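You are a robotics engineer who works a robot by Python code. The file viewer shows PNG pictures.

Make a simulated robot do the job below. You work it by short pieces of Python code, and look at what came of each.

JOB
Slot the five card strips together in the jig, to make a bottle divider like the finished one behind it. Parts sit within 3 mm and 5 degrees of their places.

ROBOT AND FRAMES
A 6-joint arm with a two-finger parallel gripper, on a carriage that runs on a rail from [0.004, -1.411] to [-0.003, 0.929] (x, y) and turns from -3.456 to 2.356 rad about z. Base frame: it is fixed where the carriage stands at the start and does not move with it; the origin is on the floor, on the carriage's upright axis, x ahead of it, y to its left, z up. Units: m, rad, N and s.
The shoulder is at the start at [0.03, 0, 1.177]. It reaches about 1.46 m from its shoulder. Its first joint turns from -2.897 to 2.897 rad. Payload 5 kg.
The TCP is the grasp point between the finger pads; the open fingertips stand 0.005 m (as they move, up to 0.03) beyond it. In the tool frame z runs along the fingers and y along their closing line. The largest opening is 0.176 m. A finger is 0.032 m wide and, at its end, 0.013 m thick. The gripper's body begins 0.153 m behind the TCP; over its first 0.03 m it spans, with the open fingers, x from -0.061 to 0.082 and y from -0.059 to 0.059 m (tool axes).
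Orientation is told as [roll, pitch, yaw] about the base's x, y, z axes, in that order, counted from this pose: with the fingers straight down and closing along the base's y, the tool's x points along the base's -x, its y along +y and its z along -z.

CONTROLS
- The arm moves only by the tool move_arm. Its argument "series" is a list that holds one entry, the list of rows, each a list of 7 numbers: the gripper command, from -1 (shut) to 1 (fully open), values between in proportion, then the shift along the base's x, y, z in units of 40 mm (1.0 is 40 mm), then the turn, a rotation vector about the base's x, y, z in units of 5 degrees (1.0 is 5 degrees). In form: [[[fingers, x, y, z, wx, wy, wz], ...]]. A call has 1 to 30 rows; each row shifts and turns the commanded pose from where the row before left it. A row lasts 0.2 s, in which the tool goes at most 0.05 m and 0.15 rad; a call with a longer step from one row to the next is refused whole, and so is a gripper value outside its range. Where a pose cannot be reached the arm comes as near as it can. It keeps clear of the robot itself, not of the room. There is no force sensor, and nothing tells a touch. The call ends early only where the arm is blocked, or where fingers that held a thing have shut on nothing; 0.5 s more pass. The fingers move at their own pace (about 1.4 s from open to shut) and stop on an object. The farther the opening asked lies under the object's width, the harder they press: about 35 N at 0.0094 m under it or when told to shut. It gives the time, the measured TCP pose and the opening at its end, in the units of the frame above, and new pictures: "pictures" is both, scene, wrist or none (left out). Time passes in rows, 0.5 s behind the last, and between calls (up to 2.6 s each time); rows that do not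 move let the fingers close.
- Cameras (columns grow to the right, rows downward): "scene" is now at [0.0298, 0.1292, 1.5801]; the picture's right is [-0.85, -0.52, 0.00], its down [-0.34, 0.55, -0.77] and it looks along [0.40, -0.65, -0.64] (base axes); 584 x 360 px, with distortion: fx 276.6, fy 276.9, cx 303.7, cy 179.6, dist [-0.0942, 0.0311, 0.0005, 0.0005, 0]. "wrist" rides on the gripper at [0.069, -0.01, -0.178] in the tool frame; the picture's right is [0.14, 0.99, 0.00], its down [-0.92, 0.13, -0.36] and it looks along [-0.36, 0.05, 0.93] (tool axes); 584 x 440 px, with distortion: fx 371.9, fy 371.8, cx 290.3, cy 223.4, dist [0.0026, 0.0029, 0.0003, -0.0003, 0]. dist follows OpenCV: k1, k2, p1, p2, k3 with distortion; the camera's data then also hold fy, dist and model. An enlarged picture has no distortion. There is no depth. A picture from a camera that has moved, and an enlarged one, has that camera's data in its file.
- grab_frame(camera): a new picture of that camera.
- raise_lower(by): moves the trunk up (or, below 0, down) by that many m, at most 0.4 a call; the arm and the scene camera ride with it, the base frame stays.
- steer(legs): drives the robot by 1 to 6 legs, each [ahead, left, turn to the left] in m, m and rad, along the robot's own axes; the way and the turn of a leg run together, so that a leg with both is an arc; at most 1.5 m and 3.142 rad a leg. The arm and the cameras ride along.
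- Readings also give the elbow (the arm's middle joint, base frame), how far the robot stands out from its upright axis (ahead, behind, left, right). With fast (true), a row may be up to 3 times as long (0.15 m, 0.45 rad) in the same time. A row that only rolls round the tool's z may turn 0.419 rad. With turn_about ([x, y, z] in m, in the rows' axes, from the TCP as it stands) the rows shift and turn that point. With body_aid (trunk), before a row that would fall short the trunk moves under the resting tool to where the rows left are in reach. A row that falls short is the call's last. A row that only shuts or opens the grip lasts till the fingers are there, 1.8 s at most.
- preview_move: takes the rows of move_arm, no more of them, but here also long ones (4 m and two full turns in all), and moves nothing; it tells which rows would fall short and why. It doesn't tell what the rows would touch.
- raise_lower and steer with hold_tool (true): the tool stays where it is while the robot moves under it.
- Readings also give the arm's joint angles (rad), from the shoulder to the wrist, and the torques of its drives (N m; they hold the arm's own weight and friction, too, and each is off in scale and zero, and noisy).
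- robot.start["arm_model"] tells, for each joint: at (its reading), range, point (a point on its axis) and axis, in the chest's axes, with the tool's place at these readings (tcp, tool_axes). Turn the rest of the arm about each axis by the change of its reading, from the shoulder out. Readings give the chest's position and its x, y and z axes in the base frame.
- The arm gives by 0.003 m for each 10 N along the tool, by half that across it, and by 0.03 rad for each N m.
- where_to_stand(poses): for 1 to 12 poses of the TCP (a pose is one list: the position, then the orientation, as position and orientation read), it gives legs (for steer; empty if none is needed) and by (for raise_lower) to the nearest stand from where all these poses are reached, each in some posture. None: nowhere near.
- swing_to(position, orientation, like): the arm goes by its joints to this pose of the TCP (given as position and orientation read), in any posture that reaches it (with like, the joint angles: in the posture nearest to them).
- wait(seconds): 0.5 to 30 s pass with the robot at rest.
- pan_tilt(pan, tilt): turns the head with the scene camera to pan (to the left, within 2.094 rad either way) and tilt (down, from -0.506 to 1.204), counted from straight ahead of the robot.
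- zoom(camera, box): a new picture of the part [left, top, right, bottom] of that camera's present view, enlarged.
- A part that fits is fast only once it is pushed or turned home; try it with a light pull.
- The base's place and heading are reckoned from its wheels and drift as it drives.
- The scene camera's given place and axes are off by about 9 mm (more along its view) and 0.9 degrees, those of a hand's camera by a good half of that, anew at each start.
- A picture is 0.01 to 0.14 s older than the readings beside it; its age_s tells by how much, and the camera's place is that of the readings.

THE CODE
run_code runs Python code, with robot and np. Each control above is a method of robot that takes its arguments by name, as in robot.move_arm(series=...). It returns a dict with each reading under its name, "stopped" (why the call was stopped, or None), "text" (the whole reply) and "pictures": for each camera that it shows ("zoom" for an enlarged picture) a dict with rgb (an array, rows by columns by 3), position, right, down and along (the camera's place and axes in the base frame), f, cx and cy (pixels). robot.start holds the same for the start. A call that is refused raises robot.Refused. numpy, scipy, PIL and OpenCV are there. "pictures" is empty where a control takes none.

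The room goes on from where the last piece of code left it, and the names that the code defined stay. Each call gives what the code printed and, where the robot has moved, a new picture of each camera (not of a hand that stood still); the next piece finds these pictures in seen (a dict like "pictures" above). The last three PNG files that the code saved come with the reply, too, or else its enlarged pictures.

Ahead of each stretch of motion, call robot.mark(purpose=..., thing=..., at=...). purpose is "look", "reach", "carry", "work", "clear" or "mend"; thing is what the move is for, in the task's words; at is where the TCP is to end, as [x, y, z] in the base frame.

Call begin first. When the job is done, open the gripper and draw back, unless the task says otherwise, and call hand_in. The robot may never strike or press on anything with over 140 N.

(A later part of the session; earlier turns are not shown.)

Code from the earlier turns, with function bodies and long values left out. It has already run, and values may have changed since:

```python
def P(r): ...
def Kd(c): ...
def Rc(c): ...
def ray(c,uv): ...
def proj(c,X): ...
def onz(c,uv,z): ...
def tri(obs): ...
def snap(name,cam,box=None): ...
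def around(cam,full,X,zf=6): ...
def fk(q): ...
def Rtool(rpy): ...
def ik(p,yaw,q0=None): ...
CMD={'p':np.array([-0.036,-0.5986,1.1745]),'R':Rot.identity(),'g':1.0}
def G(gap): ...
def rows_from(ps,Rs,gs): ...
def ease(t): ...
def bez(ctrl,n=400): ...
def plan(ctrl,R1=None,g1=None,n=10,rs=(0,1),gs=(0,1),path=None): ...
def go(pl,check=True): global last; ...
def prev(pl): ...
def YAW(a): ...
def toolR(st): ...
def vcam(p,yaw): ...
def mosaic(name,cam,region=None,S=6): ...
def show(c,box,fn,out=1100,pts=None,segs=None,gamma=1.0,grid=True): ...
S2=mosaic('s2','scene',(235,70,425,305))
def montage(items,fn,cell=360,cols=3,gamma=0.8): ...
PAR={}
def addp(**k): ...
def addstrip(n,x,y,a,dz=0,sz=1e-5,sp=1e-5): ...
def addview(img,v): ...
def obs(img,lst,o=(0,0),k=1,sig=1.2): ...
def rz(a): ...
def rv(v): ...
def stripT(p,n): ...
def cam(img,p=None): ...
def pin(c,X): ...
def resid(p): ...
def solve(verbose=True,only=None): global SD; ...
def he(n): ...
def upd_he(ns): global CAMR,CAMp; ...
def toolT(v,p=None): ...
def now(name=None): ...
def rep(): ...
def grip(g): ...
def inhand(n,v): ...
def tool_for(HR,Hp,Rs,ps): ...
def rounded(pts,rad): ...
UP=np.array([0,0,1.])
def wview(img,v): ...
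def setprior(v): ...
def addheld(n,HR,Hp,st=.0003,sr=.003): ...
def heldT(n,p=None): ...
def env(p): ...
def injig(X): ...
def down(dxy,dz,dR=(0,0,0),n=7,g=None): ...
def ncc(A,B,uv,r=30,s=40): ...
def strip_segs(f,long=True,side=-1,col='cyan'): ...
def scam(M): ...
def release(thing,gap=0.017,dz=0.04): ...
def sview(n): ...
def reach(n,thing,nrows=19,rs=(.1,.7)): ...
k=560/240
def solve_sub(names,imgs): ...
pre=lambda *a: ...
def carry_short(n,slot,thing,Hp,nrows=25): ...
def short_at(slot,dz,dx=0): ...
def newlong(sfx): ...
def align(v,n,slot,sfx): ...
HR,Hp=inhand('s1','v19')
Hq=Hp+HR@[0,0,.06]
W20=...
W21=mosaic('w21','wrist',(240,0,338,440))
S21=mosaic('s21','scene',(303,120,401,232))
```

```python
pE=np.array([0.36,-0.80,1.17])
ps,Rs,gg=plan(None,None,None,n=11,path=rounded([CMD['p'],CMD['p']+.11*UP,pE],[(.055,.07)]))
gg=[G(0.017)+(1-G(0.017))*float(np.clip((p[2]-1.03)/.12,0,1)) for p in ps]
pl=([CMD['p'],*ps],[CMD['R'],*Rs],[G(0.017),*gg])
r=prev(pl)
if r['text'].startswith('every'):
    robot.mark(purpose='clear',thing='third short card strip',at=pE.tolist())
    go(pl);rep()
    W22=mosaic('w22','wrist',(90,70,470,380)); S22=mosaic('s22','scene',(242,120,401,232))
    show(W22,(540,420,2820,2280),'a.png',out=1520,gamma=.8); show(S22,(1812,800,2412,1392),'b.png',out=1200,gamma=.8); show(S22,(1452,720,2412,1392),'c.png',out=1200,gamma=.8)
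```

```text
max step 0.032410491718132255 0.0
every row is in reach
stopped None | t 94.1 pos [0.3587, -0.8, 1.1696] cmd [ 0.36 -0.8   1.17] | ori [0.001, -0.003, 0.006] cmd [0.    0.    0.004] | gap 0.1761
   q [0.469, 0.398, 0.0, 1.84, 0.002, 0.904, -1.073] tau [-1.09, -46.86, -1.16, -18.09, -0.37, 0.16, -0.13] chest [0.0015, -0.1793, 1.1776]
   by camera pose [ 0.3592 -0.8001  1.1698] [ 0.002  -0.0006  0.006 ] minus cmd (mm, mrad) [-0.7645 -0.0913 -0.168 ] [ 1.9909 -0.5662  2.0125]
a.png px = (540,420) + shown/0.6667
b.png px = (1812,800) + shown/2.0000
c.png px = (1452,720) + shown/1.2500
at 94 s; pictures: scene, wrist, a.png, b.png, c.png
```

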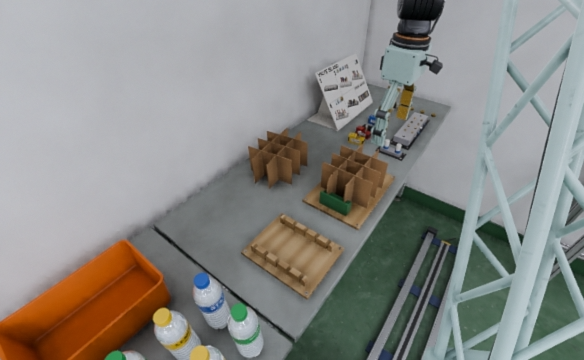

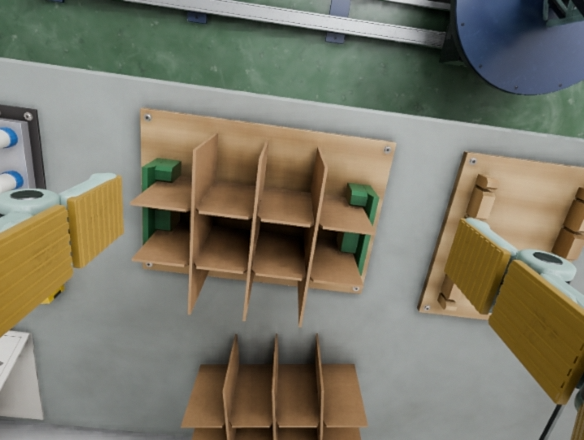

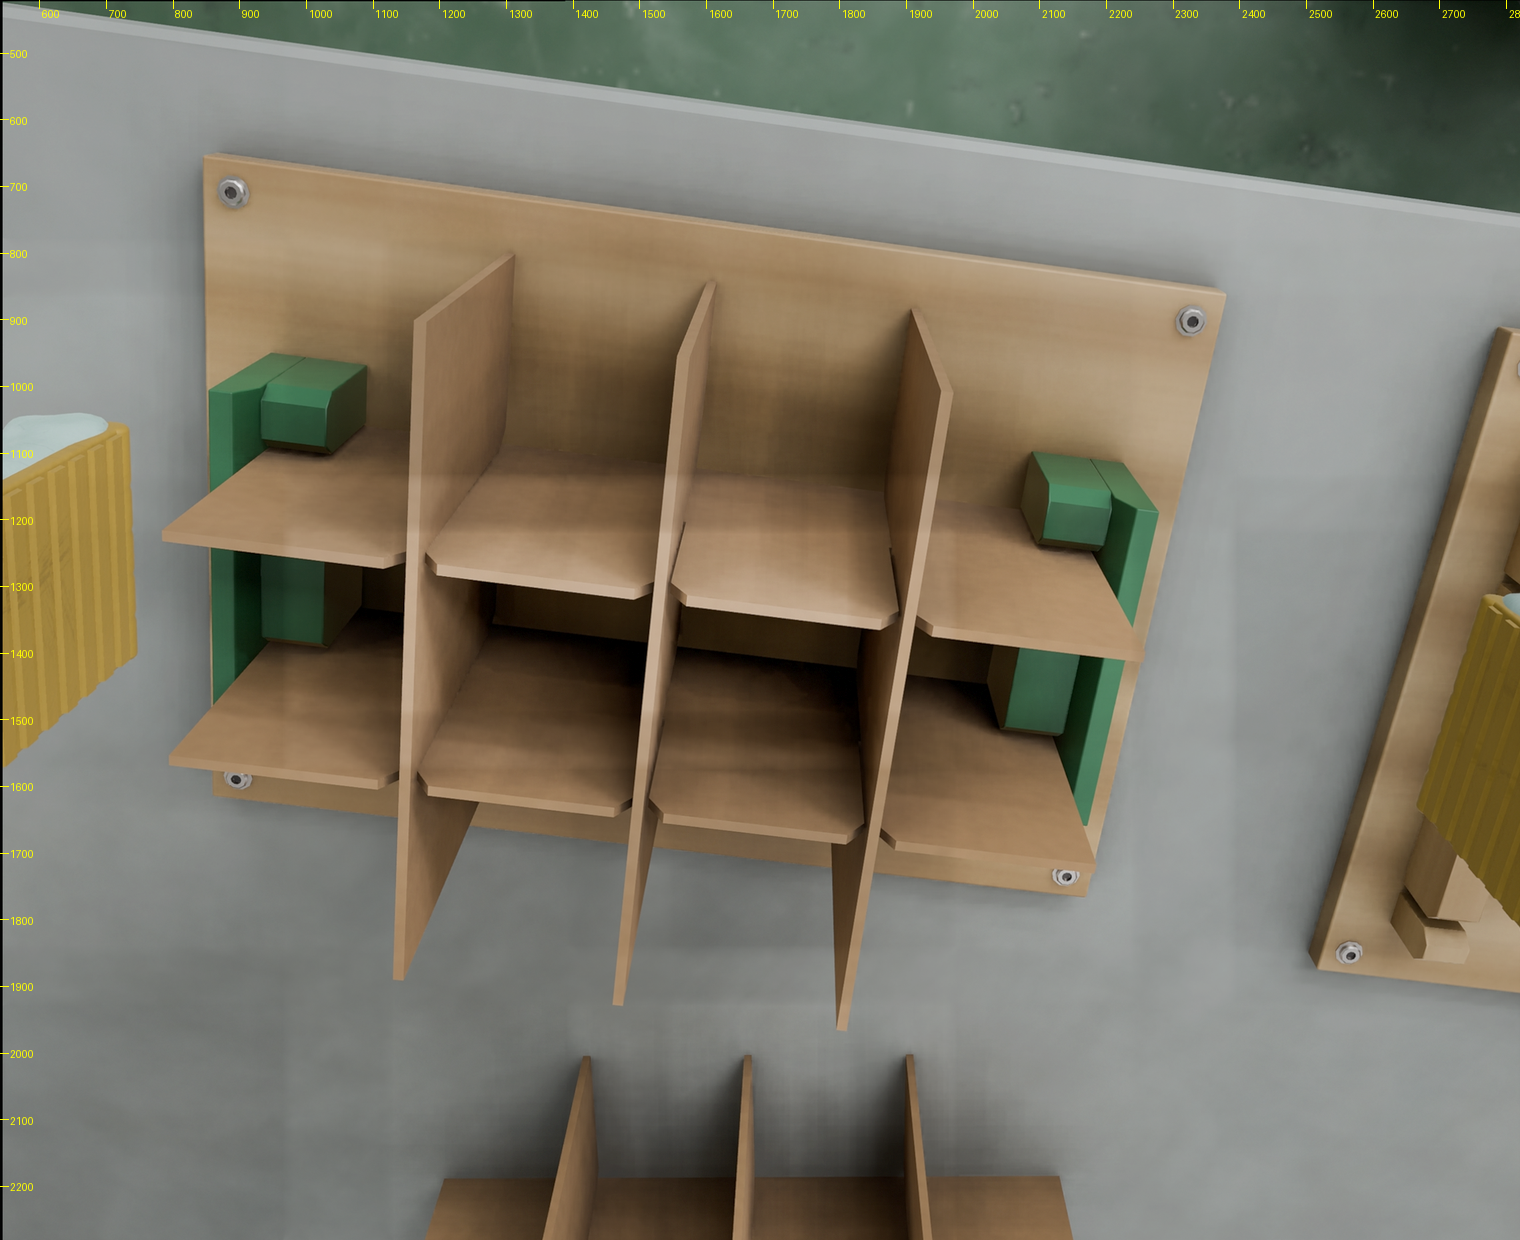

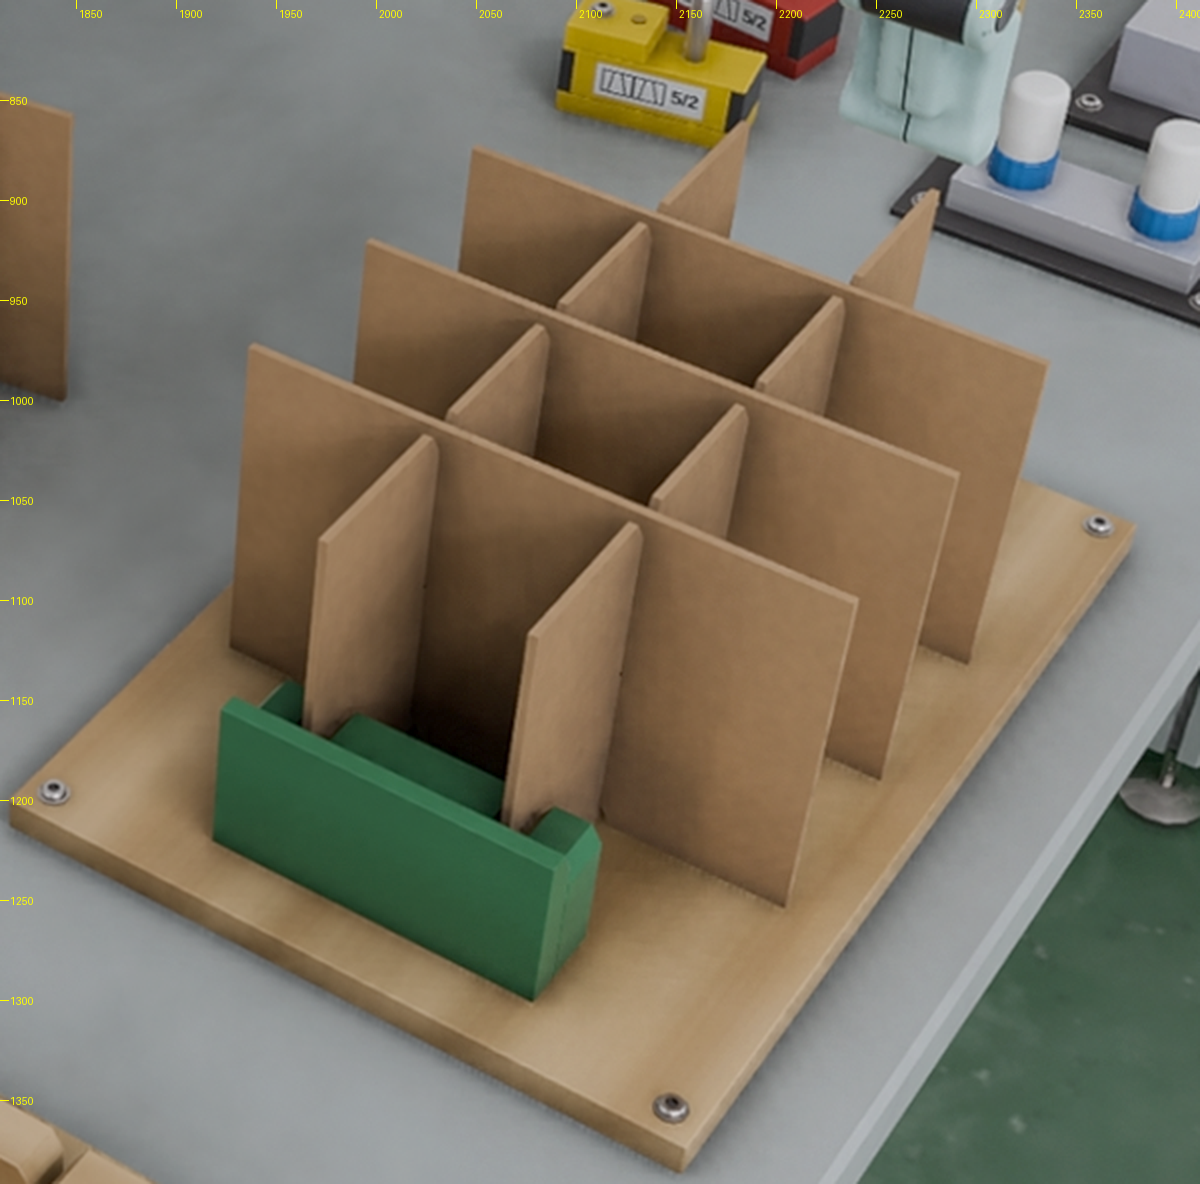

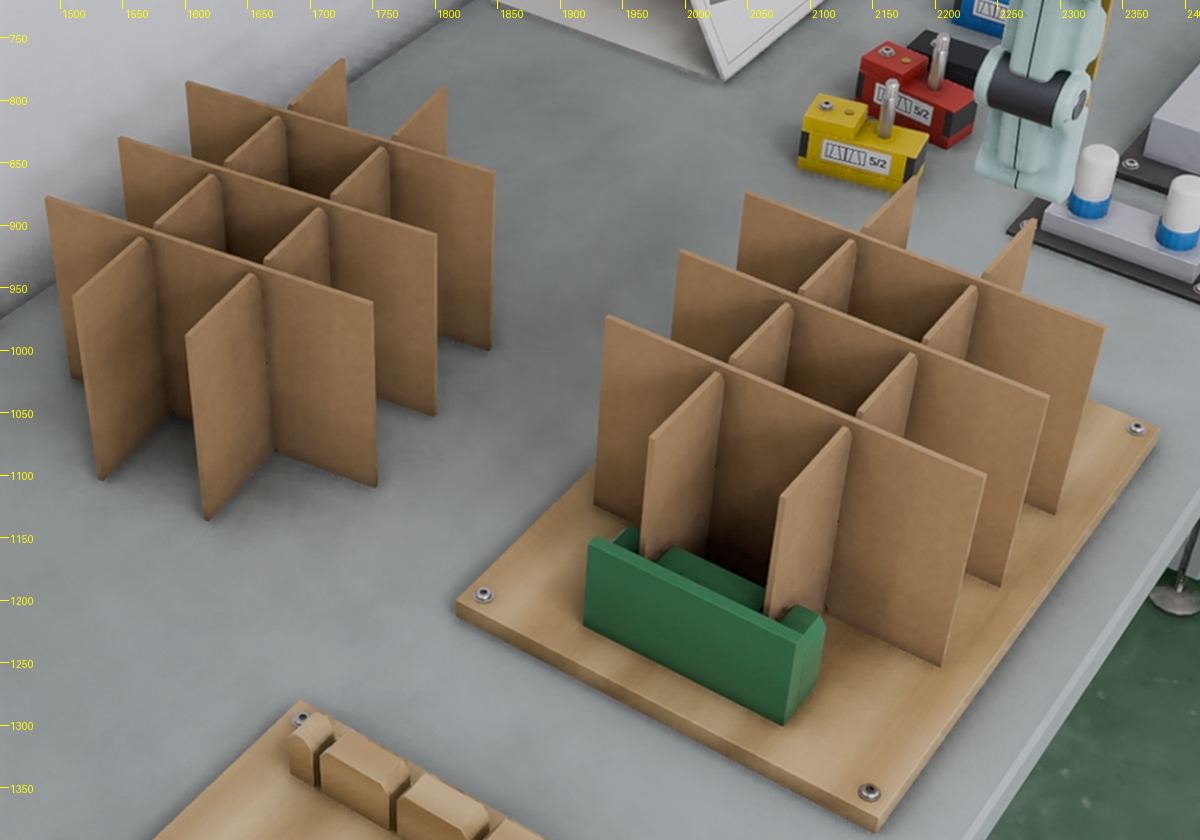

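```python
wview('W22','v22')
obs('W22',[('J(-sx,-sy,hs)',230.5,192.5),('J(-sx,sy,hs)',1192.5,321.5),('J(sx,-sy,hs)',235.5,779.5),('J(sx,sy,hs)',1067,877),('K(kx,-ky,hs)',1351,956),('J(-xo,-yo,hw)',208.5,390.5),('J(-xo,yo,hw)',1159,512.5),('J(-xo,yi,0)',1033,451)],(540,420),2/3,1.7)
solve_sub(pre('v22_'),['W22'])
cw,cs=cam('W22'),scam(S22);p=PAR
uw=lambda u,v:(540+(u+.5)*1.5-.5,420+(v+.5)*1.5-.5);us=lambda u,v:(1812+(u+.5)/2-.5,800+(v+.5)/2-.5)
chk=[('far short -x',(414.5,320),(1049.5,362),(-p['LS'],-p['d']-p['t'])),('far short +x',(393.5,979.5),(475,145),(p['LS'],-p['d']-p['t'])),
('mid short -x',(677,355),(959.5,474),(-p['LS'],-p['t'])),('mid short +x',(612.5,1005),(371,238.5),(p['LS'],-p['t'])),
('near short -x',(941,390.5),(858.5,599),(-p['LS'],p['d']-p['t'])),('near short +x',(836.5,1030),(253,342.5),(p['LS'],p['d']-p['t'])),
('front long -y',(162,540),(931,188.5),(-p['xg']+p['t'],-p['LL'])),('front long +y',(1141,661.5),(527,631),(-p['xg']+p['t'],p['LL'])),
('rear long -y',(169.5,765),(743,121),(p['xg']+p['t'],-p['LL'])),('rear long +y',(1093.5,871),(318,539),(p['xg']+p['t'],p['LL']))]
for n,a,b,ideal in chk:
    X,e=tri([(cw,uw(*a)),(cs,us(*b))]);d_=(injig(X)-[*ideal,p['H']])*1e3;print(n,d_.round(1),'| off %.1f mm'%np.linalg.norm(d_),'ray gap',e[0])
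print('model moved (px):',ncc(S2,S22,(1750,960),25,10),ncc(S2,S22,(1620,1130),25,10))
```

```text
rms 0.39 []
v22_t0 -0.21±0.34, v22_r0 -1.37±0.67, v22_t1 -0.27±0.36, v22_r1 -1.31±0.69, v22_t2 -0.62±0.32, v22_r2 -0.50±0.60
far short -x [ 0.1 -0.5 -0.4] | off 0.6 mm ray gap 0.0001
far short +x [ 0.5  0.2 -0.4] | off 0.7 mm ray gap 0.0001
mid short -x [ 0.2 -1.4 -0.4] | off 1.5 mm ray gap 0.0001
mid short +x [ 0.5 -1.  -0.2] | off 1.2 mm ray gap 0.0001
near short -x [ 0.4 -0.8 -0.7] | off 1.1 mm ray gap 0.0001
near short +x [ 0.8  0.  -0.2] | off 0.8 mm ray gap 0.0002
front long -y [ 0.1 -0.8  0. ] | off 0.8 mm ray gap 0.0001
front long +y [ 0.6 -1.3 -0.4] | off 1.5 mm ray gap 0.0004
rear long -y [-0.1 -0.3  0.2] | off 0.4 mm ray gap 0.0002
rear long +y [ 0.3 -0.8 -0.7] | off 1.1 mm ray gap 0.0004
model moved (px): (0, 0, 0.96) (0, 0, 0.91)
at 94 s; pictures: none, as the robot has not moved
```

Request:
hand_in()

```text
Handed in.
```

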